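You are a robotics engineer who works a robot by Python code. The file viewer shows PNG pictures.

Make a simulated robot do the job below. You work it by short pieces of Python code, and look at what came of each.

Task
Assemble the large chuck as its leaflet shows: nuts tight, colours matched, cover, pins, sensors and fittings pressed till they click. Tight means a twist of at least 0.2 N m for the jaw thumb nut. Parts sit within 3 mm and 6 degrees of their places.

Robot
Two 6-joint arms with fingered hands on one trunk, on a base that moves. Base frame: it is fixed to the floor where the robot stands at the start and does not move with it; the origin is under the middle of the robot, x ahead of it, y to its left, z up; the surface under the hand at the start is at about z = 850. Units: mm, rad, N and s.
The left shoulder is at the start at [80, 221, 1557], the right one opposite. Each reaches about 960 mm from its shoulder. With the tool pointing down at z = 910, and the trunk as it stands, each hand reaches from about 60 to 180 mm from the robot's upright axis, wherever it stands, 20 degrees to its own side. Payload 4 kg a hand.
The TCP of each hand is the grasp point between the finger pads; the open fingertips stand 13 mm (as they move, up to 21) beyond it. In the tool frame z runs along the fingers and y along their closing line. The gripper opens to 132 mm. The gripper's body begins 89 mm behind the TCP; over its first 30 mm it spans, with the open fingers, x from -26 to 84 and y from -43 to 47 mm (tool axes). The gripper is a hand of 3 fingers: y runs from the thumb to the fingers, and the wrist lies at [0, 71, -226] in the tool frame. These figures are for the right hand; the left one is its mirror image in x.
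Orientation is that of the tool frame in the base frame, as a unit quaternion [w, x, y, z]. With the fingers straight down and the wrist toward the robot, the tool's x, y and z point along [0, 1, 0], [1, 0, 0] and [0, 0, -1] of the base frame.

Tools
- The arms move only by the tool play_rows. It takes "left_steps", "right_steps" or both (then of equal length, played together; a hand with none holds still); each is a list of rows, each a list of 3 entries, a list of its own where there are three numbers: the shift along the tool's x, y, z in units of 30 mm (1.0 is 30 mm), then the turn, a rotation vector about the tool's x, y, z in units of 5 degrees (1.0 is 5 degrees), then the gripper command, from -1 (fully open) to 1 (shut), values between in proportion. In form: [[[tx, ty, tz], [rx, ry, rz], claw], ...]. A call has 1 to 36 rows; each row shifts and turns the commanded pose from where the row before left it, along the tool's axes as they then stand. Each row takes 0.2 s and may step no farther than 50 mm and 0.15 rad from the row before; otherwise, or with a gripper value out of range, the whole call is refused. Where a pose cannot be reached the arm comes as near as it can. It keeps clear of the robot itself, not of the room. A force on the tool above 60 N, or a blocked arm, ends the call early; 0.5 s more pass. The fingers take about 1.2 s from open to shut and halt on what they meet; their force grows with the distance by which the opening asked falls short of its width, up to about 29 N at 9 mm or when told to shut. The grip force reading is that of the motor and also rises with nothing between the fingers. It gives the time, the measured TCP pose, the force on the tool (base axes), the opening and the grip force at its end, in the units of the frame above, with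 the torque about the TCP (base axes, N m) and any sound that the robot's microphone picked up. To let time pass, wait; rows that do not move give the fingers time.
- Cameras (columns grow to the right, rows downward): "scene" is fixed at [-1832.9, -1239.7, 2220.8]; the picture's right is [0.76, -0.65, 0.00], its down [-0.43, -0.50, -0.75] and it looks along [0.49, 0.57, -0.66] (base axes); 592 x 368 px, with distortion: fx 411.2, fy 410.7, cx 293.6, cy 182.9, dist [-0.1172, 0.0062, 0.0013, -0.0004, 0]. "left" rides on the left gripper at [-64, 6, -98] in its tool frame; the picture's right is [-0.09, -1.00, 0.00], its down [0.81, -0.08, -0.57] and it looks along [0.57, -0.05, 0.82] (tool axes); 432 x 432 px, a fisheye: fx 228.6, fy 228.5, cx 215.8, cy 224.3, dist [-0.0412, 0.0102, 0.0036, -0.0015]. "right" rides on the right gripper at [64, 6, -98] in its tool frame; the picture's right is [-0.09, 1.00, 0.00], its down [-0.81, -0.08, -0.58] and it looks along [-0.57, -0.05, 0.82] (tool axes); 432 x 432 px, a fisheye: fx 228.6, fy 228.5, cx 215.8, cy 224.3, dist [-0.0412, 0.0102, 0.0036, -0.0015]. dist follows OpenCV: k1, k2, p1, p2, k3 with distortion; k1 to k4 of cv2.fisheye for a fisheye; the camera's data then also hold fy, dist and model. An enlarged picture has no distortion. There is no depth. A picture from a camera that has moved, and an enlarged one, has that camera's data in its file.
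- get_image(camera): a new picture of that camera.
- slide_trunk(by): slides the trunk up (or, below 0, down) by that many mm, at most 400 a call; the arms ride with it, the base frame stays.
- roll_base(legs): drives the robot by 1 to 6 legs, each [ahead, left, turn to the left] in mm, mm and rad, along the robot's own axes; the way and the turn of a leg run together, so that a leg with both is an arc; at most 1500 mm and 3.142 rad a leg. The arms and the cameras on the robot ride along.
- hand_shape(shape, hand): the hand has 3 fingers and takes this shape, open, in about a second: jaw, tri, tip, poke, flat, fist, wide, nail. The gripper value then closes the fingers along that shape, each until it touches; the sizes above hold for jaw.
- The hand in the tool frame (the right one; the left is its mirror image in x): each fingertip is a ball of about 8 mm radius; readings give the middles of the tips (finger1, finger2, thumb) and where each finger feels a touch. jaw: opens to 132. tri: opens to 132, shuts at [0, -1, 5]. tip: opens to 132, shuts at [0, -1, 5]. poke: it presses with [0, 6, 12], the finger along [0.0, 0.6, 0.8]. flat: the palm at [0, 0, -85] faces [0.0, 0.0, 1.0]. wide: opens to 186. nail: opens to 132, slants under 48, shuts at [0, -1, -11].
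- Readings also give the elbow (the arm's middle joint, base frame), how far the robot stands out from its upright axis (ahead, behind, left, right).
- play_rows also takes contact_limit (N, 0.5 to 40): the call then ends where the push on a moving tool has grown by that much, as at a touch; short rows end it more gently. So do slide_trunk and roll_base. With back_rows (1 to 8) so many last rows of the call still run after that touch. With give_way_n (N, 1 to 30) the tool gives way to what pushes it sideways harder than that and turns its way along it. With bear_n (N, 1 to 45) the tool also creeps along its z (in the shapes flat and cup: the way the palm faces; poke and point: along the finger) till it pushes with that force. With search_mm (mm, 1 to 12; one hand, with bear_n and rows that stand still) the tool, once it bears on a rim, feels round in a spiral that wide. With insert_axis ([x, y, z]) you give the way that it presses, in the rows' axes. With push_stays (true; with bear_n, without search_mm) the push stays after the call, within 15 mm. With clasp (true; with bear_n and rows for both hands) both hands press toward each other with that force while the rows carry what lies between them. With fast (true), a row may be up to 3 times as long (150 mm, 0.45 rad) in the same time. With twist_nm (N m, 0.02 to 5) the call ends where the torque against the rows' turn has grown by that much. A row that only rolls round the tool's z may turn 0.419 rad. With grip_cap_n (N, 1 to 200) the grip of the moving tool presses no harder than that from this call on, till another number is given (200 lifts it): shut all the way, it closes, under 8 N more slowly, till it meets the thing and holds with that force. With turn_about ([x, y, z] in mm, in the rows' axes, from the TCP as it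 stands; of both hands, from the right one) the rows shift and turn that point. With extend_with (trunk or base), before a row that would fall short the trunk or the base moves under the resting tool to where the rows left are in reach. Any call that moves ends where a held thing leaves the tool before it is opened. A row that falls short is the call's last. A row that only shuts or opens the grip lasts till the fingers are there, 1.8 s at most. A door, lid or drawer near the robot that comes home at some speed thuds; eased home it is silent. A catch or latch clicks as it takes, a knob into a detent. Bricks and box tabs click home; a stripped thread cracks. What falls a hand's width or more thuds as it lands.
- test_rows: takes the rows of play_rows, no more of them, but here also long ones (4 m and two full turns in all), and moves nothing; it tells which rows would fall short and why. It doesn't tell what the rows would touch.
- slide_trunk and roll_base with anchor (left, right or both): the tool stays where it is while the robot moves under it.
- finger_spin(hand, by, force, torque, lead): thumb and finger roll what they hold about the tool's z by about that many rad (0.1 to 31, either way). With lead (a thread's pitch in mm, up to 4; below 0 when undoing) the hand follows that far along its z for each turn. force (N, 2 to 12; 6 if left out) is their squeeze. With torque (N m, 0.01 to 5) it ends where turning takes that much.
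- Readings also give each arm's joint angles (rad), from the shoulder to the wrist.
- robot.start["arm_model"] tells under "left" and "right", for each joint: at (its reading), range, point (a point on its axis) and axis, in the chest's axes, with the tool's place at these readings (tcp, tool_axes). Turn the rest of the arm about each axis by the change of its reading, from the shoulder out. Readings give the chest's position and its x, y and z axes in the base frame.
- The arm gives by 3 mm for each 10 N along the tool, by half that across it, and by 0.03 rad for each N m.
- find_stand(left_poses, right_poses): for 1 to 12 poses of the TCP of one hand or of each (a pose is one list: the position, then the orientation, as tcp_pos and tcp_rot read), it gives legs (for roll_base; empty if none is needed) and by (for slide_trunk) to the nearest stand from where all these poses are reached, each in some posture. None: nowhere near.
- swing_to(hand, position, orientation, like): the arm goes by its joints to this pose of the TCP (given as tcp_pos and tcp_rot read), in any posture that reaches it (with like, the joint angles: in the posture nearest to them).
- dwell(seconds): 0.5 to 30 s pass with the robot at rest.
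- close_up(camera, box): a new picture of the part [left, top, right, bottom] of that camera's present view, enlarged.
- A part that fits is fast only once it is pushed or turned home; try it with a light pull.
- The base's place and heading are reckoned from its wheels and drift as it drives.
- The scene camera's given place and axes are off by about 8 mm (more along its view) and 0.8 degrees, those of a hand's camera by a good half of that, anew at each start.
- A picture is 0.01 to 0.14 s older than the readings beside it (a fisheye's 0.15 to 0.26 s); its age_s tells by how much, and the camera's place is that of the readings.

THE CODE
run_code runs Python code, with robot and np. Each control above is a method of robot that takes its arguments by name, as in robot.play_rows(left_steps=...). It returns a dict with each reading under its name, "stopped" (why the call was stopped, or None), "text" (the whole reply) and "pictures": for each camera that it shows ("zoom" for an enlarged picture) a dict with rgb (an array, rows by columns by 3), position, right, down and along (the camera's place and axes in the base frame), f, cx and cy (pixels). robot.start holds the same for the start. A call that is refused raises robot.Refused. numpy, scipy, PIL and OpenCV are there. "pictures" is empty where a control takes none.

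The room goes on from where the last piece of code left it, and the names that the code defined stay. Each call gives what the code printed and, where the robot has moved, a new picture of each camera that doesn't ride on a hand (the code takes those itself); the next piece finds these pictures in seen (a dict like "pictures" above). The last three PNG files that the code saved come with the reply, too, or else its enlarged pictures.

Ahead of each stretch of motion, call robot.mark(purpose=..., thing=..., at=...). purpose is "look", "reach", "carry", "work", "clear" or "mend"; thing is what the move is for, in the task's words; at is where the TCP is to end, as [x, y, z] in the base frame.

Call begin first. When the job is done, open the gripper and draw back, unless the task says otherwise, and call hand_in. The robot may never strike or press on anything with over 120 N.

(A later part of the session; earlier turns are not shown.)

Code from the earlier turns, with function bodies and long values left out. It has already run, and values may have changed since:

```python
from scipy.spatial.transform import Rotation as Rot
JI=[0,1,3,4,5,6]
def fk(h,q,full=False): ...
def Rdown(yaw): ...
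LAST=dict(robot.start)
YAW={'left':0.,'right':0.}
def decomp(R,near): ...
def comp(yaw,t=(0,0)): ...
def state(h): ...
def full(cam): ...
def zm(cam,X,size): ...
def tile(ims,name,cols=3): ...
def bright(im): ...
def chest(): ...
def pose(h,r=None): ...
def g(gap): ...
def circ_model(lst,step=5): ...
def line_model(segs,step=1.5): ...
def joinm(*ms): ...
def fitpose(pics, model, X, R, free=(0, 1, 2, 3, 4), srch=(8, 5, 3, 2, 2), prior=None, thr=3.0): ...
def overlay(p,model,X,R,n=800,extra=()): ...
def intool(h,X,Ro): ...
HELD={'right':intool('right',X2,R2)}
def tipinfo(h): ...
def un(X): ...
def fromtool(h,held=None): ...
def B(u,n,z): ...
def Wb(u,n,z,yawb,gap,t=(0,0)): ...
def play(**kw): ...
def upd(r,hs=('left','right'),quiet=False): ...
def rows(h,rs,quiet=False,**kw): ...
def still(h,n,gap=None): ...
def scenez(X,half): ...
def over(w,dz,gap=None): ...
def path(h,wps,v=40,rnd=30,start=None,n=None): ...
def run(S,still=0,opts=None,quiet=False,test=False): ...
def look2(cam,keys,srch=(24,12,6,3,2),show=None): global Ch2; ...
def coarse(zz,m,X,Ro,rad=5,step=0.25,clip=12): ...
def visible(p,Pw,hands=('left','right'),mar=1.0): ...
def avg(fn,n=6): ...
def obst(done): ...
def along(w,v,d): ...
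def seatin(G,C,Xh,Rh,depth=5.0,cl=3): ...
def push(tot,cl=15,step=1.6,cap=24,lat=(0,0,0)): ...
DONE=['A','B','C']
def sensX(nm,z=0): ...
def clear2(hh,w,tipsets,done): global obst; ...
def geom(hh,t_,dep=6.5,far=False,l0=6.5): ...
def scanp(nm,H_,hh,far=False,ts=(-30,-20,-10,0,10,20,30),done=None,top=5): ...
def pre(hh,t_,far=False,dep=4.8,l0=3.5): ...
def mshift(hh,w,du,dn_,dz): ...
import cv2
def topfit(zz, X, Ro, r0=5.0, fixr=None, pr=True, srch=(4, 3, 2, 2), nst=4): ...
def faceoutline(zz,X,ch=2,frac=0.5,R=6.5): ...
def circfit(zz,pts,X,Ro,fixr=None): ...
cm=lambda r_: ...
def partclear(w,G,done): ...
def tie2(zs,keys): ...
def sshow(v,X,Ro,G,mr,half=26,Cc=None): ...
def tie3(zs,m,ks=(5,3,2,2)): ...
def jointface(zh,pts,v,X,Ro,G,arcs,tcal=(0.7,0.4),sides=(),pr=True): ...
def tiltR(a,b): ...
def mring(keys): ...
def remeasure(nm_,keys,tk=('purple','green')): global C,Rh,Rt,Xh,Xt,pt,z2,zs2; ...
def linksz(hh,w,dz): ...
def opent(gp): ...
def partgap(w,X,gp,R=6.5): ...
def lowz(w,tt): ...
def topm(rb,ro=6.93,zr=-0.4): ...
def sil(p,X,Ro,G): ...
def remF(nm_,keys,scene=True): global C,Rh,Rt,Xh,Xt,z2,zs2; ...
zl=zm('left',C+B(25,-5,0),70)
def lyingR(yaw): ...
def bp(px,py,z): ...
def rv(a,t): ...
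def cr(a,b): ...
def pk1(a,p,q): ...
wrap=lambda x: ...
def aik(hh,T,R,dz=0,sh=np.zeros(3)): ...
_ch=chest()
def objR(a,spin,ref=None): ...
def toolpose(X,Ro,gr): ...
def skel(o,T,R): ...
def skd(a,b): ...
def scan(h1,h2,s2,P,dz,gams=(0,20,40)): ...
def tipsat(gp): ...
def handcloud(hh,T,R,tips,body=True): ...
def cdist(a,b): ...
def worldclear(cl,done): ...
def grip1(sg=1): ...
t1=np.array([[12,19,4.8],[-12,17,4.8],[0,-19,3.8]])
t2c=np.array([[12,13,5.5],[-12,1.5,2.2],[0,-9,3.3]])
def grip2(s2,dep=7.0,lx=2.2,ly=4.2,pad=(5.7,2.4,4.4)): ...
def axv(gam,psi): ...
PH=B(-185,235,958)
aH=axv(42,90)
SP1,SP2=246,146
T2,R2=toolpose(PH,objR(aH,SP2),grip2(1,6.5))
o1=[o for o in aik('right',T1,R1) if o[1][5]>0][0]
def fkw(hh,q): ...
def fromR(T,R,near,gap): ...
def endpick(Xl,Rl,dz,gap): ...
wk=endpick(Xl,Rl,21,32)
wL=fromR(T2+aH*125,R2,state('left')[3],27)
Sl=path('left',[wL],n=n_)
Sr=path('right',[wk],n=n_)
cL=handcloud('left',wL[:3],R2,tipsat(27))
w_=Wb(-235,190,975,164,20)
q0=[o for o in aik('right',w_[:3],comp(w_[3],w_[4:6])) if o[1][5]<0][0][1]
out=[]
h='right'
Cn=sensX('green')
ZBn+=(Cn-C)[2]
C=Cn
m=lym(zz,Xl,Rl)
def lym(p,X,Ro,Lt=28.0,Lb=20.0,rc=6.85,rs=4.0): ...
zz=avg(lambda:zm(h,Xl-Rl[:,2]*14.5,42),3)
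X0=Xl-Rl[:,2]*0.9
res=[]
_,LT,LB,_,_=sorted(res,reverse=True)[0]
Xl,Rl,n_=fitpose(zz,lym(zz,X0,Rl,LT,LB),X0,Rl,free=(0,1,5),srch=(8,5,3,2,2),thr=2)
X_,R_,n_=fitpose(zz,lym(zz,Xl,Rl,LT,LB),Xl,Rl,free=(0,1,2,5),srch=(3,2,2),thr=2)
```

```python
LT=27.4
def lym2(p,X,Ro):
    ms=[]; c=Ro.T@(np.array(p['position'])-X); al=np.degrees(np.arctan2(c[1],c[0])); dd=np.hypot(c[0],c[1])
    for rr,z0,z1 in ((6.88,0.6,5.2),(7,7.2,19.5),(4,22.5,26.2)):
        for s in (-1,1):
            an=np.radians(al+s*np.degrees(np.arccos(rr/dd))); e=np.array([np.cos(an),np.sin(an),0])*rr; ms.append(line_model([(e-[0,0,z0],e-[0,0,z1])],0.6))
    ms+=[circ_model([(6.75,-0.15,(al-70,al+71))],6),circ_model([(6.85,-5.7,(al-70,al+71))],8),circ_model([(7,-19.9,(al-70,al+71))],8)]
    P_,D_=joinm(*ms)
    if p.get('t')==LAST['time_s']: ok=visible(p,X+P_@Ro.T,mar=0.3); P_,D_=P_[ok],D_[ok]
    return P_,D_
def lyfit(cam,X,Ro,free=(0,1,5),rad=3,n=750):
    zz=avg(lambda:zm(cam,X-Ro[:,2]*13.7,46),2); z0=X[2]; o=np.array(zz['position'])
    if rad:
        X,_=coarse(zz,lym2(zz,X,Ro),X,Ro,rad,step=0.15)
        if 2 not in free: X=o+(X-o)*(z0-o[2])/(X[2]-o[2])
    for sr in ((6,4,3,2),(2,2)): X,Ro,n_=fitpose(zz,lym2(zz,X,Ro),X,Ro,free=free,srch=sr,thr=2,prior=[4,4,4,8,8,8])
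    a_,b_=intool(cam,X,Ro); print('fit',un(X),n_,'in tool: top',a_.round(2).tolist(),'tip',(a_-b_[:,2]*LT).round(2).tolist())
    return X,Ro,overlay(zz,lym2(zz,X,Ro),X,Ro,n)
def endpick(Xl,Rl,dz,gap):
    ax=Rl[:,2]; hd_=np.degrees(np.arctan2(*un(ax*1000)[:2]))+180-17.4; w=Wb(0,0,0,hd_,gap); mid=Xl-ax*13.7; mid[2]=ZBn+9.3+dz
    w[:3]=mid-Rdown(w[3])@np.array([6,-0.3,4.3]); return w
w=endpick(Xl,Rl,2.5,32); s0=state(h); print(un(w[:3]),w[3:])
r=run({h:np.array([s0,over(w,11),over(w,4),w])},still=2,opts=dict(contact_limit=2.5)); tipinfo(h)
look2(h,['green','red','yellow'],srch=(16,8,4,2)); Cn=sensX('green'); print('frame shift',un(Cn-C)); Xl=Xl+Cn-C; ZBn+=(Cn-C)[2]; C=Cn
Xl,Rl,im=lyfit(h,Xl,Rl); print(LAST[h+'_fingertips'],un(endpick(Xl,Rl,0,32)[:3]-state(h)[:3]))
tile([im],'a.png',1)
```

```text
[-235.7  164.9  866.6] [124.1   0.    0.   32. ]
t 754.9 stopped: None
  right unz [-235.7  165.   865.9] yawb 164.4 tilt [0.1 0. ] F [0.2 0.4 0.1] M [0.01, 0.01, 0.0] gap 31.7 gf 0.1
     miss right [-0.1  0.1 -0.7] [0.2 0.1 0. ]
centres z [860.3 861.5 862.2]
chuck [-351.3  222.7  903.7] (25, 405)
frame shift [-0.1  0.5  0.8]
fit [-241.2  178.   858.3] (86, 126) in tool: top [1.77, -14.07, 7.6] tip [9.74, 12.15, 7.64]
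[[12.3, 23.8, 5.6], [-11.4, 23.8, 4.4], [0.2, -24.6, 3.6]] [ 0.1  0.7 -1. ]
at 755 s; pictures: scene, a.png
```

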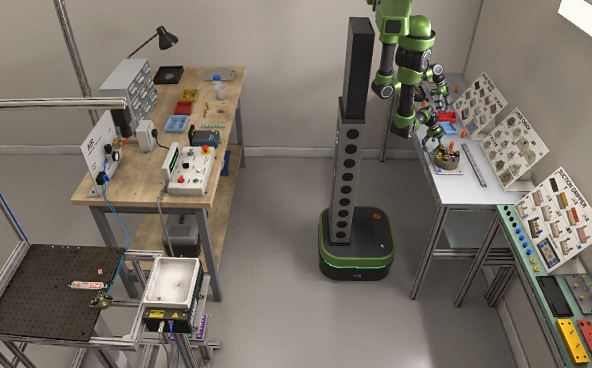

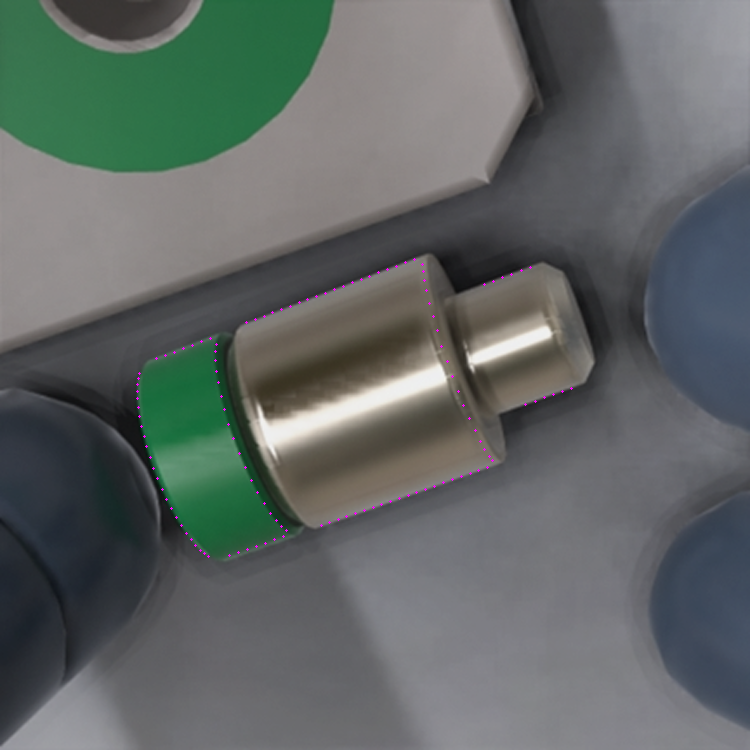

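```python
s0=state(h); T,R=pose(h); w=along(along(s0,R[:,0],-0.3),R[:,1],-0.6)
r=run({h:np.array([s0]+[over(w,-0.8*(i+1)) for i in range(4)])},still=2,opts=dict(contact_limit=2)); tipinfo(h)
Xl2,Rl2,im=lyfit(h,Xl,Rl,free=(0,1,2,5)); print(LAST[h+'_fingertips'])
tile([im],'a.png',1)
```

```text
t 756.1 stopped: stopped in row 4 (right hand): the force on the tool changed by as much as was asked; the commanded pose now lies on the row's line, as far along as the tool got
  right unz [-235.5  166.2  865.2] yawb 164.4 tilt [0.1 0. ] F [ 0.2 -0.1 -0.1] M [0.0, -0.01, 0.01] gap 32.1 gf 0.0
     miss right [0.1 0.6 2.5] [ 0.  0. -0.]
centres z [859.7 860.9 861.6]
fit [-240.9  177.9  858.7] (79, 126) in tool: top [2.06, -12.69, 6.49] tip [10.0, 13.54, 6.53]
[[12.3, 23.8, 5.6], [-11.4, 23.8, 4.4], [0.2, -24.6, 3.6]]
at 756 s; pictures: scene, a.png
```

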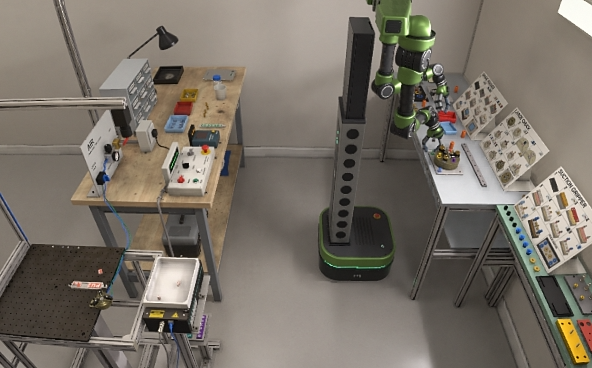

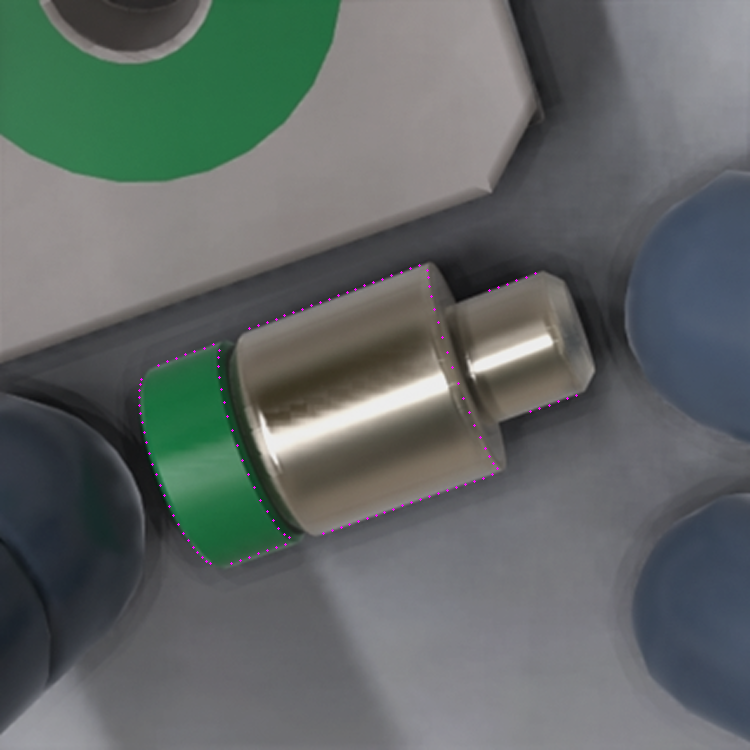

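```python
Xl,Rl=Xl2,Rl2
r=rows(h,still(h,1,25)+still(h,3,18.5),grip_cap_n=8); tipinfo(h)
X_,R_,im=lyfit(h,Xl,Rl,free=(0,1,2,3,4,5)); print(LAST[h+'_fingertips'],LAST.get(h+'_touch'))
tile([im],'a.png',1)
```

```text
t 757.4 stopped: None
  right unz [-235.9  165.1  864.8] yawb 164.3 tilt [0.1 0. ] F [ 0.2 -0.1  0.3] M [0.0, 0.01, -0.02] gap 25.5 gf 8.0
     tips [[11.6, 21.0, 5.0], [-11.8, 13.9, 2.8], [-0.4, -17.7, 1.9]] touch [[10.4, 15.9, 5.9], None, [2.6, -10.3, 1.7]]
centres z [859.8 862.  862.8]
  touch 0 [ -42.7 -279.6  858.9] dist 5.3 down 10 deg
  touch 2 [ -21.5 -296.8  863. ] dist 8.0 down -2 deg
fit [-240.  175.  860.] (72, 125) in tool: top [1.29, -10.63, 4.71] tip [9.81, 15.3, 7.05]
[[11.6, 21.0, 5.0], [-11.8, 13.9, 2.8], [-0.4, -17.7, 1.9]] [[10.4, 15.9, 5.9], None, [2.6, -10.3, 1.7]]
at 757 s; pictures: scene, a.png
```

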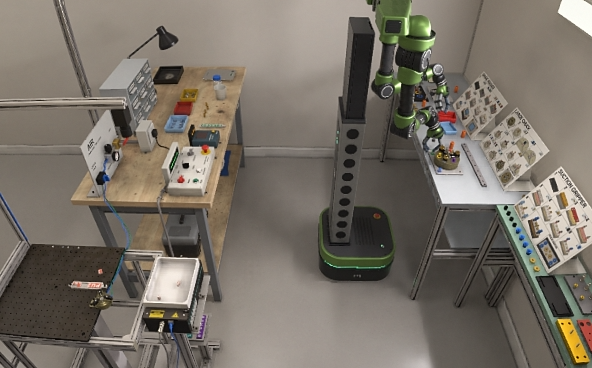

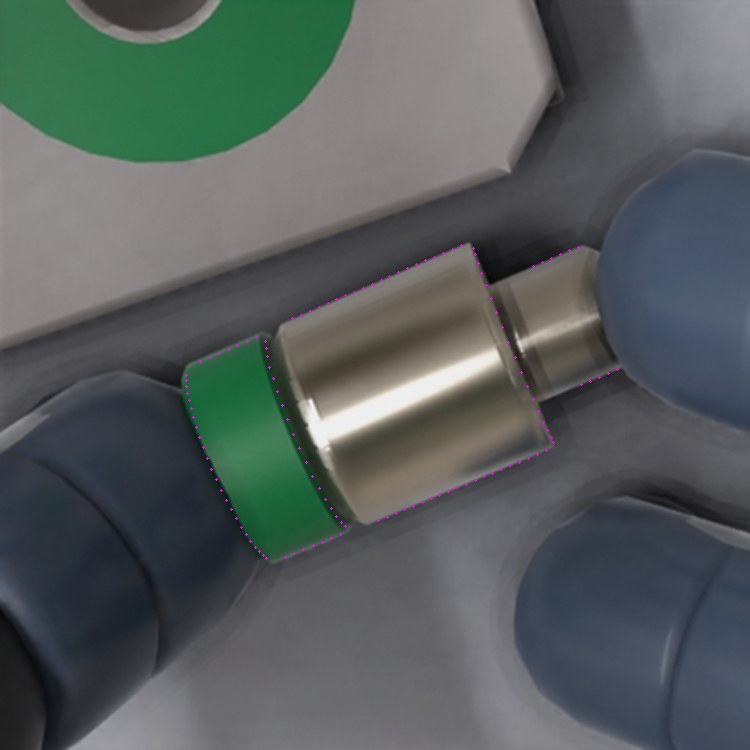

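```python
HELD[h]=intool(h,X_,R_); s0=state(h); s0[6]=18.5
r=run({h:np.array([s0,over(s0,3),over(s0,9),over(s0,15)])},still=2,opts=dict(grip_cap_n=5)); tipinfo(h)
X_,R_,im=lyfit(h,*fromtool(h),free=(0,1,2,3,4,5)); print(LAST[h+'_fingertips'],LAST.get(h+'_touch'))
zs=avg(lambda:scenez(X_,6),4)
tile([im,cv2.resize(bright(zs['rgb'])[:,110:483],(750,750),interpolation=cv2.INTER_CUBIC)],'a.png',2)
```

```text
t 758.5 stopped: None
  right unz [-235.9  165.5  879.9] yawb 164.3 tilt [0.1 0. ] F [-0.1  0.3  0.2] M [0.03, -0.02, -0.02] gap 22.7 gf 5.3
     tips [[11.9, 20.2, 5.8], [-11.7, 14.0, 4.5], [-0.5, -19.0, 2.8]] touch [[9.8, 15.2, 4.6], None, [2.1, -12.4, 4.3]]
     miss right [-0.   0.3  0.1] [-0.  0. -0.]
centres z [874.1 875.4 877.1]
  touch 0 [ -41.6 -280.   875.3] dist 5.6 down -12 deg
  touch 2 [ -19.6 -298.5  875.6] dist 7.3 down 12 deg
fit [-240.9  175.6  875.4] (71, 126) in tool: top [2.09, -11.09, 4.49] tip [10.42, 14.99, 5.65]
[[11.9, 20.2, 5.8], [-11.7, 14.0, 4.5], [-0.5, -19.0, 2.8]] [[9.8, 15.2, 4.6], None, [2.1, -12.4, 4.3]]
at 759 s; pictures: scene, a.png
```

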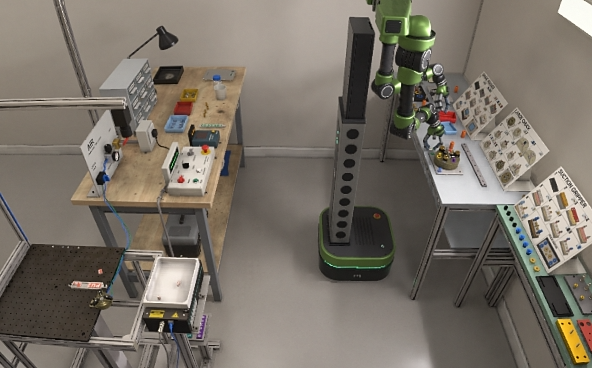

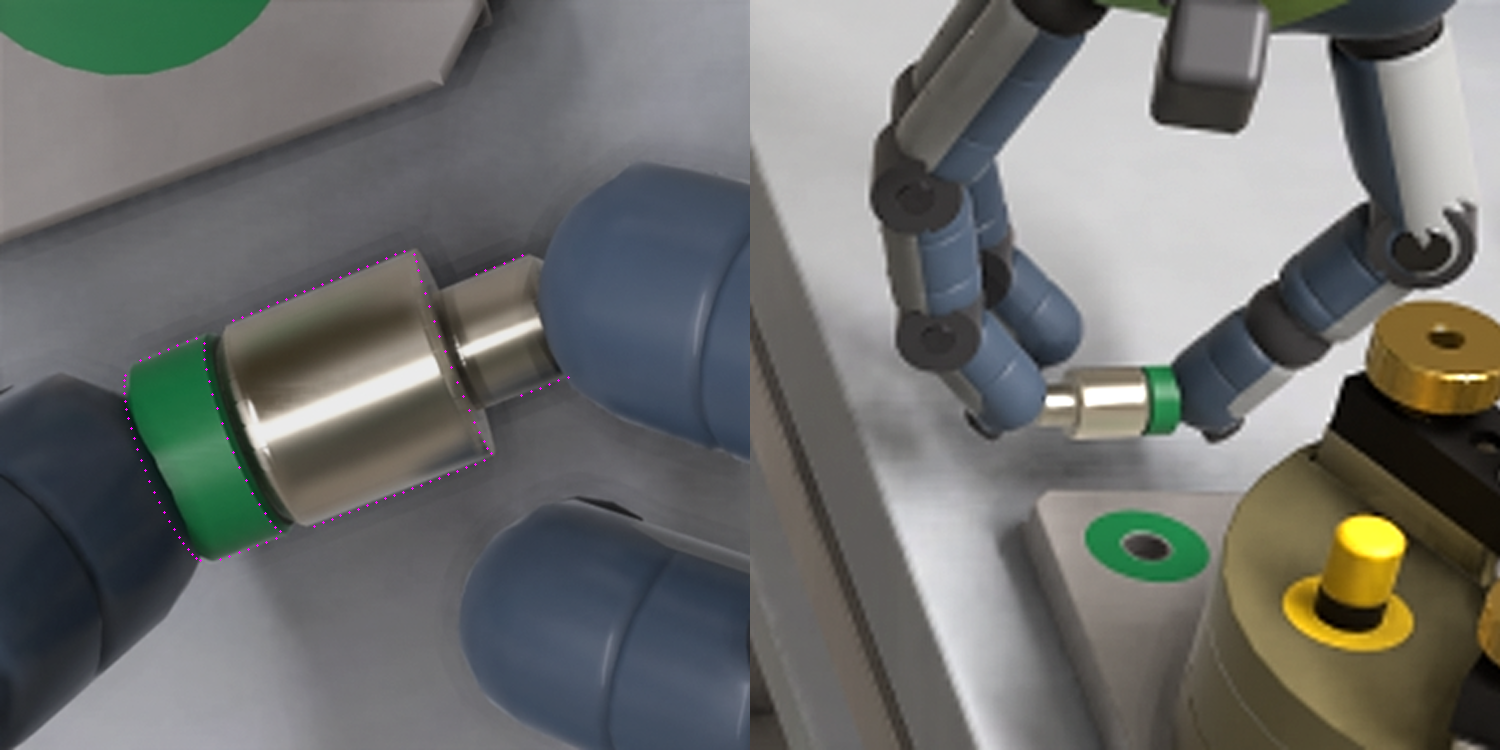

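```python
HELD[h]=intool(h,X_,R_)
def g1now():
    a_,b_=HELD['right']; z=b_[:,2]; x=np.array([0,0,1.]); x=x-z*(z@x); x/=np.linalg.norm(x); return a_,np.stack([x,cr(z,x),z],1)
t1=np.array(LAST['right_fingertips']); T1,R1=toolpose(PH,objR(aH,SP1),g1now()); c1=handcloud('right',T1,R1,t1,body=True)
def name(i): return ['f1a','f1b','f1c','f2a','f2b','f2c','tha','thb','thc'][i//10]+str(i%10) if i<90 else ['n1','n2','nth','body','body','body'][(i-90)//9]
def cd(a,b): d,i,j=cdist(a,b); return '%.1f %s/%s'%(d,name(i),name(j))
for s2 in (1,-1):
  t2=t2c*[s2,1,1]
  for dep in (5.5,):
    for rel in range(-180,180,15):
        T2_,R2_=toolpose(PH,objR(aH,SP1+rel),grip2(s2,dep))
        print(s2,dep,rel,'closed',cd(c1,handcloud('left',T2_,R2_,t2)),'| part-closed',cd(c1,handcloud('left',T2_,R2_,np.array([t2[0],[t2[1,0],6,3],t2[2]]))),'| open19',cd(c1,handcloud('left',T2_,R2_,tipsat(19))),'| open26',cd(c1,handcloud('left',T2_,R2_,tipsat(26))))
```

```text
1 5.5 -180 closed -15.9 thb6/f1b6 | part-closed -15.9 thb6/f1b6 | open19 -15.0 thb7/f1b6 | open26 -14.5 thb8/f1b7
1 5.5 -165 closed -8.2 thb4/f1b4 | part-closed -8.2 thb4/f1b4 | open19 -6.0 thb5/f1b4 | open26 -4.6 thb6/f1b5
1 5.5 -150 closed -2.1 thb1/f1b1 | part-closed -2.1 thb1/f1b1 | open19 -3.4 f2a0/n2 | open26 -0.9 f2a1/n2
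1 5.5 -135 closed -0.5 nth/tha3 | part-closed -0.5 nth/tha3 | open19 -4.0 f2a0/n2 | open26 -3.2 f2a0/n2
1 5.5 -120 closed 0.0 nth/tha2 | part-closed 0.0 nth/tha2 | open19 -3.2 f2a0/n2 | open26 -3.2 f2a0/n2
1 5.5 -105 closed 1.3 nth/f2a4 | part-closed 1.3 nth/tha2 | open19 -0.1 f2a0/n1 | open26 -0.1 f2a0/n1
1 5.5 -90 closed -0.6 f2a0/n1 | part-closed -0.6 f2a0/n1 | open19 -2.8 f2a0/n1 | open26 -2.9 f2a0/n1
1 5.5 -75 closed -1.3 f2a0/n1 | part-closed -1.3 f2a0/n1 | open19 -3.0 f2a0/n1 | open26 -2.9 f2a0/n1
1 5.5 -60 closed -2.7 f2a0/n1 | part-closed -2.7 f2a0/n1 | open19 -3.0 f2a0/n1 | open26 -3.1 f2a0/n1
1 5.5 -45 closed -2.6 f2a0/n1 | part-closed -2.6 f2a0/n1 | open19 -2.0 f2a0/n1 | open26 -0.9 f2a0/n1
1 5.5 -30 closed -2.7 thb0/thb0 | part-closed -2.7 thb0/thb0 | open19 1.3 f2a0/n1 | open26 3.0 n2/n1
1 5.5 -15 closed -10.6 thc0/thc1 | part-closed -10.6 thc0/thc1 | open19 -8.5 thc1/thc1 | open26 -8.0 thc1/thc1
1 5.5 0 closed -18.6 thc1/thc0 | part-closed -18.6 thc1/thc0 | open19 -20.2 thc2/thc0 | open26 -19.0 thc2/thc0
1 5.5 15 closed -6.5 thc1/thc1 | part-closed -6.5 thc1/thc1 | open19 -6.0 thc2/thc0 | open26 -5.6 thc3/thc0
1 5.5 30 closed -3.0 thb0/thb0 | part-closed -3.0 thb0/thb0 | open19 2.9 nth/f1a1 | open26 5.1 nth/f1a0
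1 5.5 45 closed -0.3 nth/f1a3 | part-closed -0.3 nth/f1a3 | open19 2.4 nth/f1a1 | open26 4.8 nth/f1a0
1 5.5 60 closed 0.0 nth/f1a2 | part-closed 0.0 nth/f1a2 | open19 0.9 f2a2/nth | open26 1.0 f2a2/nth
1 5.5 75 closed -0.9 tha5/f2a6 | part-closed 0.4 f2a0/nth | open19 -3.2 f2a1/nth | open26 -3.2 f2a1/nth
1 5.5 90 closed -4.5 thb0/f2b1 | part-closed -1.1 f2a0/nth | open19 -6.2 f2a0/nth | open26 -6.2 f2a0/nth
1 5.5 105 closed -8.5 thb1/f2b2 | part-closed -5.2 thb2/f2b2 | open19 -5.8 f2a0/nth | open26 -6.0 f2a0/nth
1 5.5 120 closed -13.7 thb3/f2b4 | part-closed -11.1 thb4/f2b4 | open19 -6.0 f2a0/nth | open26 -4.6 f2a0/nth
1 5.5 135 closed -16.5 thb5/f2b6 | part-closed -17.7 thb6/f2b6 | open19 -14.3 thc0/f2b8 | open26 -12.9 thc0/f2b8
1 5.5 150 closed -8.3 thb6/f2b7 | part-closed -9.8 thc0/f2c0 | open19 -12.8 thc0/f2b8 | open26 -13.6 thc1/f2b8
1 5.5 165 closed -12.5 thb6/f1b6 | part-closed -12.5 thb6/f1b6 | open19 -12.2 thb7/f1b7 | open26 -12.4 thc0/f1b8
-1 5.5 -180 closed -6.4 thb5/f1b5 | part-closed -6.8 thb6/f2b7 | open19 -9.4 thc0/f1c0 | open26 -9.6 thc0/f1b8
-1 5.5 -165 closed -14.3 thb6/f2b7 | part-closed -15.9 thb7/f2b7 | open19 -17.9 thc0/f1b8 | open26 -16.1 thc0/f1b8
-1 5.5 -150 closed -15.4 thb4/f2b5 | part-closed -13.1 thb5/f2b5 | open19 -6.6 thb7/f1b6 | open26 -6.0 thc1/f1b7
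-1 5.5 -135 closed -9.6 thb2/f2b3 | part-closed -6.5 thb3/f2b3 | open19 -2.5 f2a0/n2 | open26 -1.9 f2a0/n2
-1 5.5 -120 closed -5.2 thb0/f2b1 | part-closed -2.1 f2a0/n1 | open19 -2.9 f2a0/n2 | open26 -2.9 f2a0/n2
-1 5.5 -105 closed -1.4 thb0/f2b0 | part-closed -0.7 f2a0/n1 | open19 -2.6 f2a0/n2 | open26 -2.5 f2a0/n2
-1 5.5 -90 closed -0.2 f2a0/n1 | part-closed -0.2 f2a0/n1 | open19 -2.3 f2a0/n2 | open26 -2.4 f2a0/n2
-1 5.5 -75 closed 0.6 tha1/tha2 | part-closed 0.6 tha1/tha2 | open19 -0.8 f2a0/n1 | open26 -0.7 f2a0/n1
-1 5.5 -60 closed -2.5 thb0/thb0 | part-closed -2.5 thb0/thb0 | open19 -3.7 f2a0/n1 | open26 -3.8 f2a0/n1
-1 5.5 -45 closed -5.4 thb1/thb1 | part-closed -5.4 thb1/thb1 | open19 -4.1 f2a0/n1 | open26 -2.7 f2a0/n1
-1 5.5 -30 closed -12.6 thc0/thc1 | part-closed -12.6 thc0/thc1 | open19 -9.8 thc1/thc1 | open26 -8.8 thc1/thc1
-1 5.5 -15 closed -17.2 thc1/thc0 | part-closed -17.2 thc1/thc0 | open19 -19.7 thc2/thc0 | open26 -19.0 thc2/thc0
-1 5.5 0 closed -4.7 thc2/thc0 | part-closed -4.7 thc2/thc0 | open19 -5.4 thc2/thc0 | open26 -5.5 thc3/thc0
-1 5.5 15 closed -1.6 f2a0/n2 | part-closed 0.0 nth/f1a3 | open19 2.7 nth/f2a1 | open26 5.0 nth/f2a0
-1 5.5 30 closed -0.4 f2a0/nth | part-closed -0.4 f2a0/nth | open19 0.7 f2a2/nth | open26 1.9 f2a3/nth
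-1 5.5 45 closed -3.1 f2a0/nth | part-closed -3.1 f2a0/nth | open19 -3.5 f2a0/nth | open26 -2.3 f2a1/nth
-1 5.5 60 closed -2.7 f2a0/nth | part-closed -2.7 f2a0/nth | open19 -6.3 f2a0/nth | open26 -5.5 f2a0/nth
-1 5.5 75 closed -1.5 f2a0/nth | part-closed -1.5 f2a0/nth | open19 -6.1 f2a0/nth | open26 -6.2 f2a0/nth
-1 5.5 90 closed -0.9 f2a0/nth | part-closed -0.9 f2a0/nth | open19 -5.8 f2a0/nth | open26 -5.8 f2a0/nth
-1 5.5 105 closed 0.6 tha1/f1a2 | part-closed 0.6 tha1/f1a2 | open19 -1.5 f2a0/nth | open26 -1.9 n2/nth
-1 5.5 120 closed -1.1 thb1/f1b1 | part-closed -1.1 thb1/f1b1 | open19 1.3 n2/nth | open26 1.5 n2/nth
-1 5.5 135 closed -6.4 thb3/f1b3 | part-closed -6.4 thb3/f1b3 | open19 -3.8 thb4/f2b4 | open26 -2.1 thb5/f2b4
-1 5.5 150 closed -13.7 thb5/f1b5 | part-closed -13.7 thb5/f1b5 | open19 -12.1 thb7/f2b6 | open26 -11.3 thb7/f2b6
-1 5.5 165 closed -15.1 thb6/f1b6 | part-closed -15.1 thb6/f1b6 | open19 -15.0 thb7/f2b6 | open26 -15.7 thb8/f2b7
at 759 s; pictures: none, as the robot has not moved
```

```python
def ev(rel,dep,lx,ly,gp=21):
    T2_,R2_=toolpose(PH,objR(aH,SP1+rel),grip2(1,dep,lx,ly)); tm=(t2c+tipsat(gp))/2; tm[1]=[-12,9,4]
    cs=[cdist(c1,handcloud('left',T2_,R2_,tt,body=False)) for tt in (t2c,tm,tipsat(gp))]
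    cs.append(min(cdist(c1,handcloud('left',T2_+aH*s_,R2_,tipsat(gp),body=False)) for s_ in (4,8,12,16,22,30)))
    return cs
res=[]
for rel in (-112,-108,-105,-102,-99):
    for dep in (4.5,5.0,5.5):
        for lx,ly in ((2.2,4.2),(3.3,6.2),(0,5.4),(0,7.5),(5,3),(5,5.5)):
            cs=ev(rel,dep,lx,ly,24); res.append((min(c[0] for c in cs),rel,dep,lx,ly,['%.1f %s/%s'%(c[0],name(c[1]),name(c[2])) for c in cs]))
for dep in (4.5,5.0,5.5):
    for r_ in sorted([r_ for r_ in res if r_[2]==dep],reverse=True)[:4]: print(r_)
```

```text
(0.5, -105, 4.5, 2.2, 4.2, ['0.6 nth/tha2', '0.6 f2a0/n1', '0.5 f2a0/n1', '1.3 tha3/f1a0'])
(0.3, -102, 4.5, 5, 5.5, ['0.3 tha0/f1a1', '0.5 f2a0/n1', '0.5 f2a0/n1', '1.6 tha2/f1a0'])
(0.3, -102, 4.5, 3.3, 6.2, ['0.3 tha0/f1a1', '0.4 f2a0/n1', '0.5 f2a0/n1', '1.6 tha2/f1a0'])
(0.3, -105, 4.5, 3.3, 6.2, ['0.3 tha0/f1a1', '1.0 f2a0/n1', '1.2 f2a0/n1', '1.2 tha3/f1a0'])
(0.6, -105, 5.0, 3.3, 6.2, ['0.6 tha0/f1a1', '0.7 f2a0/n1', '0.8 f2a0/n1', '1.2 tha3/f1a0'])
(0.4, -108, 5.0, 0, 5.4, ['0.4 nth/f2a4', '0.8 f2a0/n1', '0.9 f2a0/n2', '0.9 tha3/f1a0'])
(0.3, -105, 5.0, 5, 5.5, ['0.5 tha0/f1a1', '0.8 f2a0/n1', '0.3 f2a0/n2', '1.2 tha3/f1a0'])
(0.3, -112, 5.0, 0, 7.5, ['0.4 nth/f2a4', '2.1 f2a0/n1', '0.4 f2a0/n2', '0.3 tha4/f1a0'])
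(0.5, -108, 5.5, 0, 5.4, ['0.6 nth/f2a4', '0.5 f2a0/n1', '0.6 f2a0/n2', '0.9 tha3/f1a0'])
(0.4, -105, 5.5, 3.3, 6.2, ['0.9 tha0/f1a1', '0.4 f2a0/n1', '0.5 f2a0/n1', '1.2 tha3/f1a0'])
(0.4, -108, 5.5, 0, 7.5, ['0.4 nth/f2a4', '0.8 f2a0/n1', '1.1 f2a0/n2', '0.9 tha3/f1a0'])
(0.1, -105, 5.5, 0, 7.5, ['0.3 nth/f2a4', '0.1 f2a0/n1', '0.4 f2a0/n1', '1.2 tha3/f1a0'])
at 759 s; pictures: none, as the robot has not moved
```

```python
SP1,SP2=250,145; G2=grip2(1,5.4,3.3,6.2)
T1,R1=toolpose(PH,objR(aH,SP1),g1now()); o1=[o for o in aik('right',T1,R1) if o[1][5]>0][0]; print(o1[0],o1[1].round(2))
T2,R2=toolpose(PH,objR(aH,SP2),G2); o2=[o for o in aik('left',T2,R2) if o[1][5]<0][0]; print(o2[0],o2[1].round(2))
s0=state(h); s0[6]=18.5; wS=Wb(-235,192,975,164.3,18.5)
S=path(h,[over(s0,30),wS],v=22,rnd=20,start=s0); S[:,6]=18.5
robot.mark(purpose='mend',thing='green fitting',at=[float(v) for v in T1])
r=run({h:S},still=2); tipinfo(h)
X_,R_,im=lyfit(h,*fromtool(h),free=(0,1,2,3,4,5)); print(LAST[h+'_fingertips'],LAST.get(h+'_touch'))
tile([im],'a.png',1)
```

```text
0.6517803057491758 [-0.3  0.2  0.   1.1 -1.6  1.4 -1.4]
0.44915358733258604 [ 0.1 -0.2  0.   1.7  0.5 -1.1 -2.5]
t 760.3 stopped: None
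  right unz [-232.7  191.4  974. ] yawb 164.3 tilt [-0.  0.] F [ 0.   0.1 -0.2] M [-0.01, 0.02, -0.03] gap 22.7 gf 5.1
     tips [[11.9, 20.2, 5.8], [-11.7, 14.0, 4.5], [-0.5, -19.0, 2.8]] touch [[10.6, 14.3, 5.4], None, [2.0, -11.4, 4.0]]
     miss right [ 2.3 -0.6 -1. ] [-0. -0.  0.]
centres z [968.2 969.5 971.2]
  touch 0 [ -19.7 -295.5  968.6] dist 6.1 down -4 deg
  touch 2 [   1.9 -311.8  970. ] dist 8.1 down 9 deg
fit [-237.7  201.7  969.2] (65, 126) in tool: top [2.03, -11.24, 4.81] tip [10.26, 14.86, 6.21]
[[11.9, 20.2, 5.8], [-11.7, 14.0, 4.5], [-0.5, -19.0, 2.8]] [[10.6, 14.3, 5.4], None, [2.0, -11.4, 4.0]]
at 760 s; pictures: scene, a.png
```

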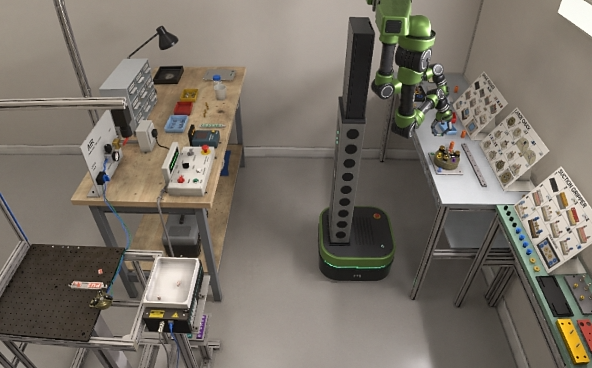

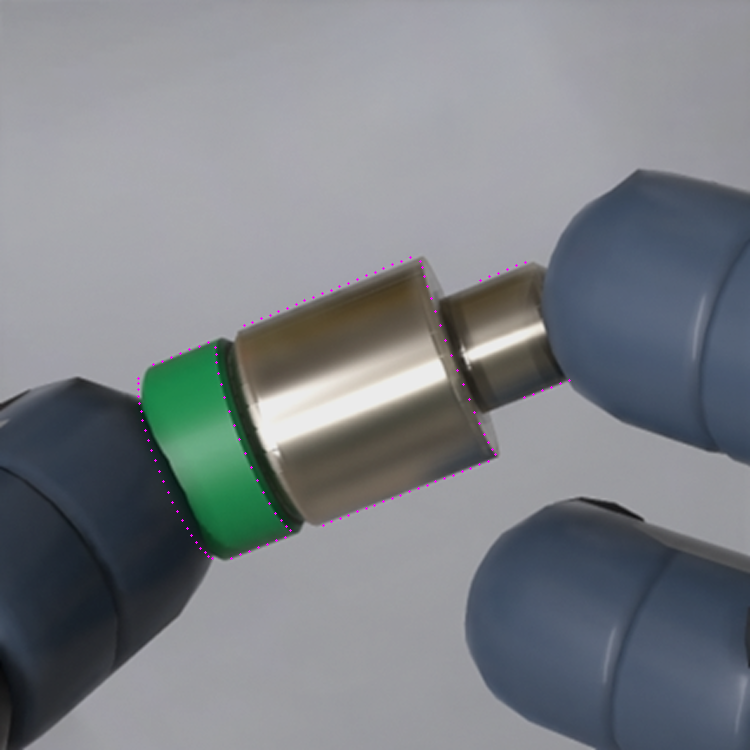

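```python
HELD[h]=intool(h,X_,R_); T1,R1=toolpose(PH,objR(aH,SP1),g1now()); o1=[o for o in aik('right',T1,R1) if o[1][5]>0][0]
q0=np.array(LAST['right_joint angles']); cL=handcloud('left',*pose('left'),tipsat(27)); out=[]
for s in np.linspace(0,1,15):
    T,R,pts=fkw('right',q0*(1-s)+o1[1]*s); cl_=handcloud('right',T,R,t1); out.append((round(un(T)[1]),worldclear(cl_,DONE)[0],cdist(cl_,cL)[0]))
print(max(o[0] for o in out),min(o[1] for o in out),min(o[2] for o in out))
x,y,z,w_=Rot.from_matrix(R1).as_quat()
r=robot.swing_to(hand='right',position=[float(v) for v in T1],orientation=[float(w_),float(x),float(y),float(z)],like=[float(v) for v in o1[1]])
YAW['right']=decomp(R1,YAW['right']+90)[0]; upd(r,('right',)); print(r['text'][-500:]); print(LAST['right_joint angles'],LAST['right_fingertips'])
X_,R_,im=lyfit('right',*fromtool('right'),free=(0,1,2,3,4,5))
zl=zm('left',X_-R_[:,2]*10,70)
tile([im,overlay(zl,lym2(zl,X_,R_),X_,R_,750)],'a.png',2)
```

```text
392 33.8 55.9
Traceback (most recent call last):
  File "code393", line 7, in <module>
    r=robot.swing_to(hand='right',position=[float(v) for v in T1],orientation=[float(w_),float(x),float(y),float(z)],like=[float(v) for v in o1[1]])
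Refused: it found no way there; nothing moved
at 760 s; pictures: scene
```

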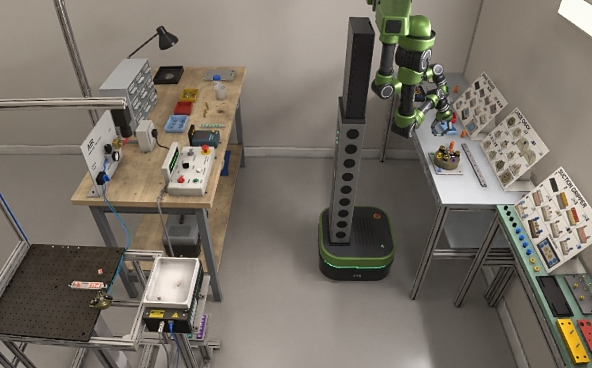

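```python
def wristpath(hh,qa,qb,Tfun,n=120):
    q=np.array(qa,float); out=[]
    for s in np.linspace(0,1,n):
        q[4:]=qa[4:]*(1-s)+qb[4:]*s; Tt=Tfun(s)
        for it in range(8):
            c,Rc=_ch; t,R,pts,axs=fk(hh,q,True); e=Rc.T@(Tt-c)-t
            if np.linalg.norm(e)<0.01: break
            J=np.cross(axs[:3],t-pts[:3]).T; q[[0,1,3]]+=np.linalg.solve(J,e)
        t,R,pts,axs=fk(hh,q,True); out.append((q.copy(),c+Rc@t,Rc@R,c+pts@Rc.T))
    return out
def rowsfrom(TR,gap): return [[(Ra.T@(Tb-Ta)/30).tolist(),(np.degrees(Rot.from_matrix(Ra.T@Rb).as_rotvec())/5).tolist(),g(gap)] for (Ta,Ra),(Tb,Rb) in zip(TR[:-1],TR[1:])]
_ch=chest(); Ta,Ra=pose('right'); qa=[o for o in aik('right',Ta,Ra) if o[1][5]<0][0][1]; qb=o1[1]
WP=wristpath('right',qa,qb,lambda s:Ta*(1-s)+T1*s+np.sin(np.pi*s)*B(0,45,15))
ang=np.r_[0,np.cumsum([Rot.from_matrix(a_[2].T@b_[2]).magnitude() for a_,b_ in zip(WP[:-1],WP[1:])])]; print(ang[-1])
n_=int(np.ceil(ang[-1]/0.135))+1; wts=np.ones(n_); wts[0]=wts[-1]=0.5; idx=[int(np.argmin(abs(ang-v))) for v in np.r_[0,np.cumsum(wts)]/wts.sum()*ang[-1]]
for i in idx:
    q,T,R,pts=WP[i]; cl_=handcloud('right',T,R,t1); print(un(T).round(),q[JI].round(2).tolist(),worldclear(cl_,DONE),cdist(cl_,cL)[0],un(pts[2]).round())
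TR=[(Ta,Ra)]+[(WP[i][1],WP[i][2]) for i in idx[1:]]; RW=rowsfrom(TR,18.5); print(max(np.linalg.norm(r_[1]) for r_ in RW)*np.radians(5))
print(robot.test_rows(right_steps=RW)['text'])
```

```text
2.161731066907975
[-233.  191.  974.] [-0.89, 0.05, 1.7, -0.63, -1.45, -2.01] (57.0, 'nutB') 80.7 [-478.  -96. 1175.]
[-232.  196.  975.] [-0.89, 0.02, 1.73, -0.66, -1.38, -2.0] (57.9, 'nutB') 85.3 [-487. -104. 1173.]
[-230.  204.  976.] [-0.9, -0.03, 1.76, -0.7, -1.26, -1.97] (56.2, 'nutB') 90.4 [-501. -116. 1172.]
[-228.  212.  977.] [-0.9, -0.08, 1.78, -0.75, -1.12, -1.94] (56.2, 'nutB') 94.5 [-515. -128. 1171.]
[-226.  222.  979.] [-0.88, -0.13, 1.79, -0.81, -0.96, -1.9] (57.3, 'nutB') 98.1 [-529. -139. 1171.]
[-224.  231.  980.] [-0.86, -0.17, 1.79, -0.87, -0.79, -1.86] (57.6, 'nutB') 101.3 [-539. -148. 1171.]
[-222.  239.  981.] [-0.82, -0.19, 1.77, -0.93, -0.63, -1.82] (56.0, 'nutB') 102.8 [-546. -156. 1172.]
[-219.  248.  981.] [-0.77, -0.22, 1.74, -1.0, -0.41, -1.78] (53.3, 'nutB') 101.2 [-551. -164. 1173.]
[-217.  253.  981.] [-0.7, -0.22, 1.71, -1.07, -0.22, -1.73] (48.2, 'nutB') 99.8 [-551. -168. 1173.]
[-214.  257.  979.] [-0.63, -0.22, 1.67, -1.15, -0.01, -1.68] (43.6, 'nutB') 97.9 [-547. -169. 1173.]
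[-212.  258.  977.] [-0.55, -0.2, 1.62, -1.22, 0.2, -1.64] (40.2, 'nutB') 95.4 [-541. -166. 1173.]
[-209.  257.  975.] [-0.47, -0.18, 1.57, -1.3, 0.41, -1.59] (37.8, 'nutB') 92.1 [-534. -157. 1172.]
[-206.  255.  972.] [-0.41, -0.14, 1.51, -1.37, 0.6, -1.54] (36.5, 'nutB') 88.6 [-526. -145. 1171.]
[-204.  251.  968.] [-0.36, -0.09, 1.46, -1.42, 0.77, -1.51] (36.1, 'nutB') 85.0 [-520. -128. 1171.]
[-202.  246.  965.] [-0.32, -0.03, 1.39, -1.48, 0.93, -1.47] (36.7, 'nutB') 80.6 [-513. -107. 1172.]
[-200.  242.  962.] [-0.3, 0.04, 1.32, -1.53, 1.07, -1.44] (38.2, 'nutB') 76.3 [-507.  -83. 1174.]
[-199.  238.  959.] [-0.29, 0.1, 1.24, -1.58, 1.19, -1.41] (38.1, 'nutB') 72.7 [-500.  -60. 1178.]
[-197.  233.  956.] [-0.29, 0.18, 1.13, -1.62, 1.31, -1.38] (38.5, 'nutB') 69.2 [-492.  -31. 1186.]
[-197.  232.  955.] [-0.29, 0.22, 1.07, -1.64, 1.36, -1.37] (39.1, 'nutB') 68.1 [-488.  -17. 1191.]
0.13951207062223453
every row is in reach
right fingertips at the last pose, as now bent (base frame): [[46.0, -312.0, 936.0], [33.0, -297.0, 950.0], [64.0, -291.0, 966.0]]
at 760 s; pictures: scene
```

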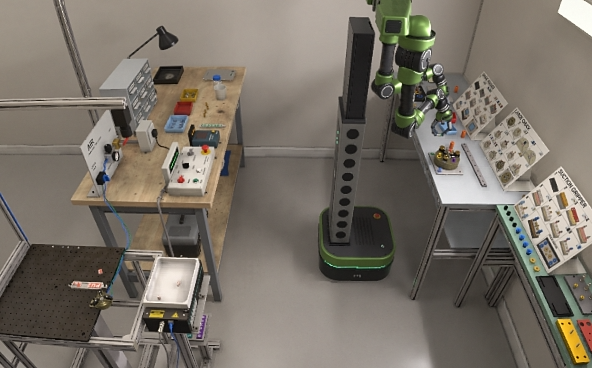

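```python
q5=np.array([w_[0][5] for w_ in WP]); a0=np.interp(0,q5,ang); st=0.125
lo=np.arange(a0-st/2,0.04,-st)[::-1]; hi=np.arange(a0+st/2,ang[-1]-0.04,st); av=np.r_[0,lo,hi,ang[-1]]; print(np.diff(av).round(2))
idx=[int(np.argmin(abs(ang-v))) for v in av]; print(q5[idx].round(2))
TR=[(Ta,Ra)]+[(WP[i][1],WP[i][2]) for i in idx[1:]]; RW=rowsfrom(TR,18.5)+still('right',2,18.5); mx=max(np.linalg.norm(r_[1]) for r_ in RW)*np.radians(5); print(mx)
tt=robot.test_rows(right_steps=RW)['text']; print(tt[:60]); assert 'every row is in reach' in tt and mx<0.15
r=play(right_steps=RW); YAW['right']=decomp(R1,YAW['right']+60)[0]; upd(r,('right',)); print(LAST['right_joint angles'],LAST['right_fingertips'])
X_,R_,im=lyfit('right',*fromtool('right'),free=(0,1,2,3,4,5))
zl=zm('left',X_-R_[:,2]*10,70)
tile([im,overlay(zl,lym2(zl,X_,R_),X_,R_,750)],'a.png',2)
```

```text
[0.1 0.1 0.1 0.1 0.1 0.1 0.1 0.1 0.1 0.1 0.1 0.1 0.1 0.1 0.1 0.1 0.1]
[-1.4 -1.3 -1.2 -1.  -0.9 -0.7 -0.5 -0.3 -0.1  0.1  0.3  0.5  0.7  0.8  1.   1.1  1.2  1.4]
0.1437904007187261
every row is in reach
right fingertips at the last pose, as 
t 764.5 stopped: None
  right unz [-199.   232.3  956.5] yawb 261.8 tilt [ 46.9 -10.9] F [ 0.1 -0.6 -0.4] M [0.0, 0.03, 0.01] gap 22.6 gf 4.9
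     tips [[11.9, 20.2, 5.8], [-11.7, 14.0, 4.5], [-0.5, -19.0, 2.8]] touch [[9.6, 14.3, 5.9], None, [2.1, -12.0, 3.7]]
[-0.291, 0.202, 0.0, 1.112, -1.641, 1.356, -1.363] [[11.9, 20.2, 5.8], [-11.7, 14.0, 4.5], [-0.5, -19.0, 2.8]]
fit [-187.1  235.8  959.3] (46, 125) in tool: top [2.25, -11.61, 4.84] tip [10.4, 14.48, 6.82]
at 764 s; pictures: scene, a.png
```

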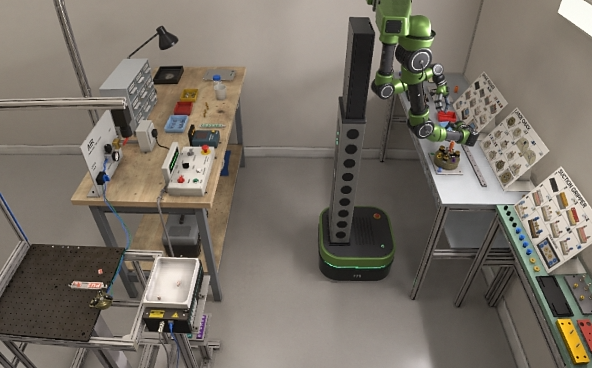

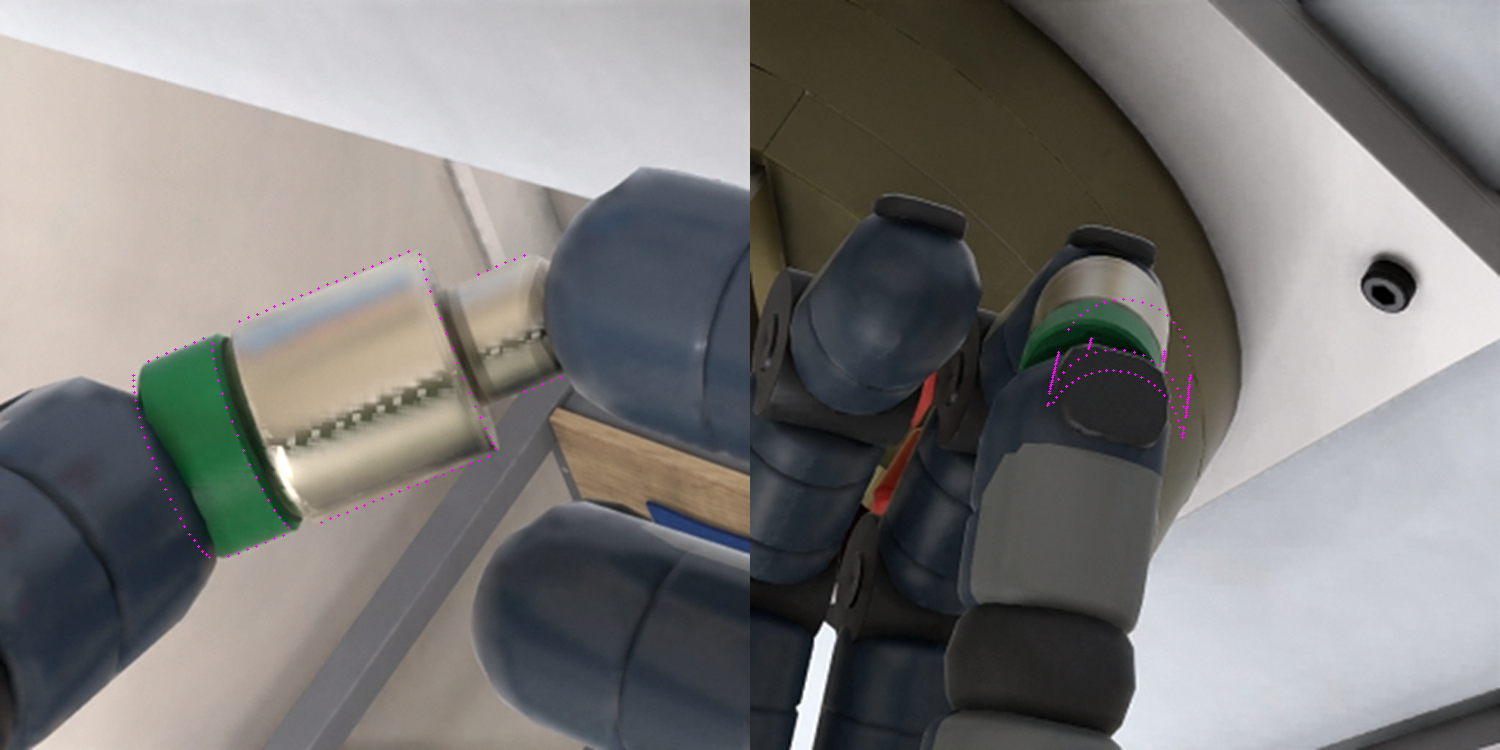

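```python
HELD['right']=intool('right',X_,R_)
def topview(p,X,Ro,arc=55):
    ms=[]; c=Ro.T@(np.array(p['position'])-X); al=np.degrees(np.arctan2(c[1],c[0])); dd=np.hypot(c[0],c[1])
    ms+=[circ_model([(6.8,-0.25,(al-arc,al+arc+1))],5),circ_model([(6.87,-5.6,(al-arc-10,al+arc+11))],5),circ_model([(7,-19.9,(al-70,al+71))],5)]
    for s in (-1,1):
        an=np.radians(al+s*np.degrees(np.arccos(7/dd))); e=np.array([np.cos(an),np.sin(an),0]); ms.append(line_model([(e*7-[0,0,7.5],e*7-[0,0,19.5])],1.0))
    return joinm(*ms)
def leftfit(X,Ro,rad,free=(0,1,2),prior=(3,3,3,2,2,2)):
    zl=avg(lambda:zm('left',X-Ro[:,2]*10,44),3); X1,_=coarse(zl,topview(zl,X,Ro),X,Ro,rad,step=0.15)
    for sr in ((5,3,2),(2,2)): X1,R1_,n_=fitpose(zl,topview(zl,X1,Ro),X1,Ro,free=free,srch=sr,thr=1.5,prior=list(prior))
    a_,b_=intool('left',X1,R1_); print('left sees',un(X1),n_,'in tool',a_.round(2).tolist(),np.degrees(b_[:2,2]).round(1))
    return X1,R1_,overlay(zl,topview(zl,X1,R1_),X1,R1_,750),zl
XA,RA,im,zlA=leftfit(X_,R_,7); print('offset',un(XA-X_))
def handover_pose(X,Ro):
    # spin taken from the right hand: object x = right tool z
    z=Ro[:,2]; x=pose('right')[1][:,2]; x=x-z*(z@x); x/=np.linalg.norm(x); Ro_=np.stack([x,cr(z,x),z],1)@rv(np.array([0,0,1.]),np.radians(105))
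    return toolpose(X,Ro_,G2)
T2,R2=handover_pose(XA,R_); o2=[o for o in aik('left',T2,R2) if o[1][5]<0][0]; print(o2[0],o2[1].round(2),fromR(T2,R2,YAW['left'],27).round(1),state('left').round(1))
tile([im],'a.png',1)
```

```text
left sees [-184.3  231.   959. ] (61, 103) in tool [-0.21, -4.87, 120.32] [3.6 4.4]
offset [ 2.7 -4.8 -0.3]
0.449861494600043 [ 0.1 -0.2  0.   1.8  0.4 -1.1 -2.5] [  60.1 -286.1  953.5 -186.5  -33.4   33.5   27. ] [ 113.7 -225.  1044.2 -186.9  -33.9   31.7   27. ]
at 764 s; pictures: a.png
```

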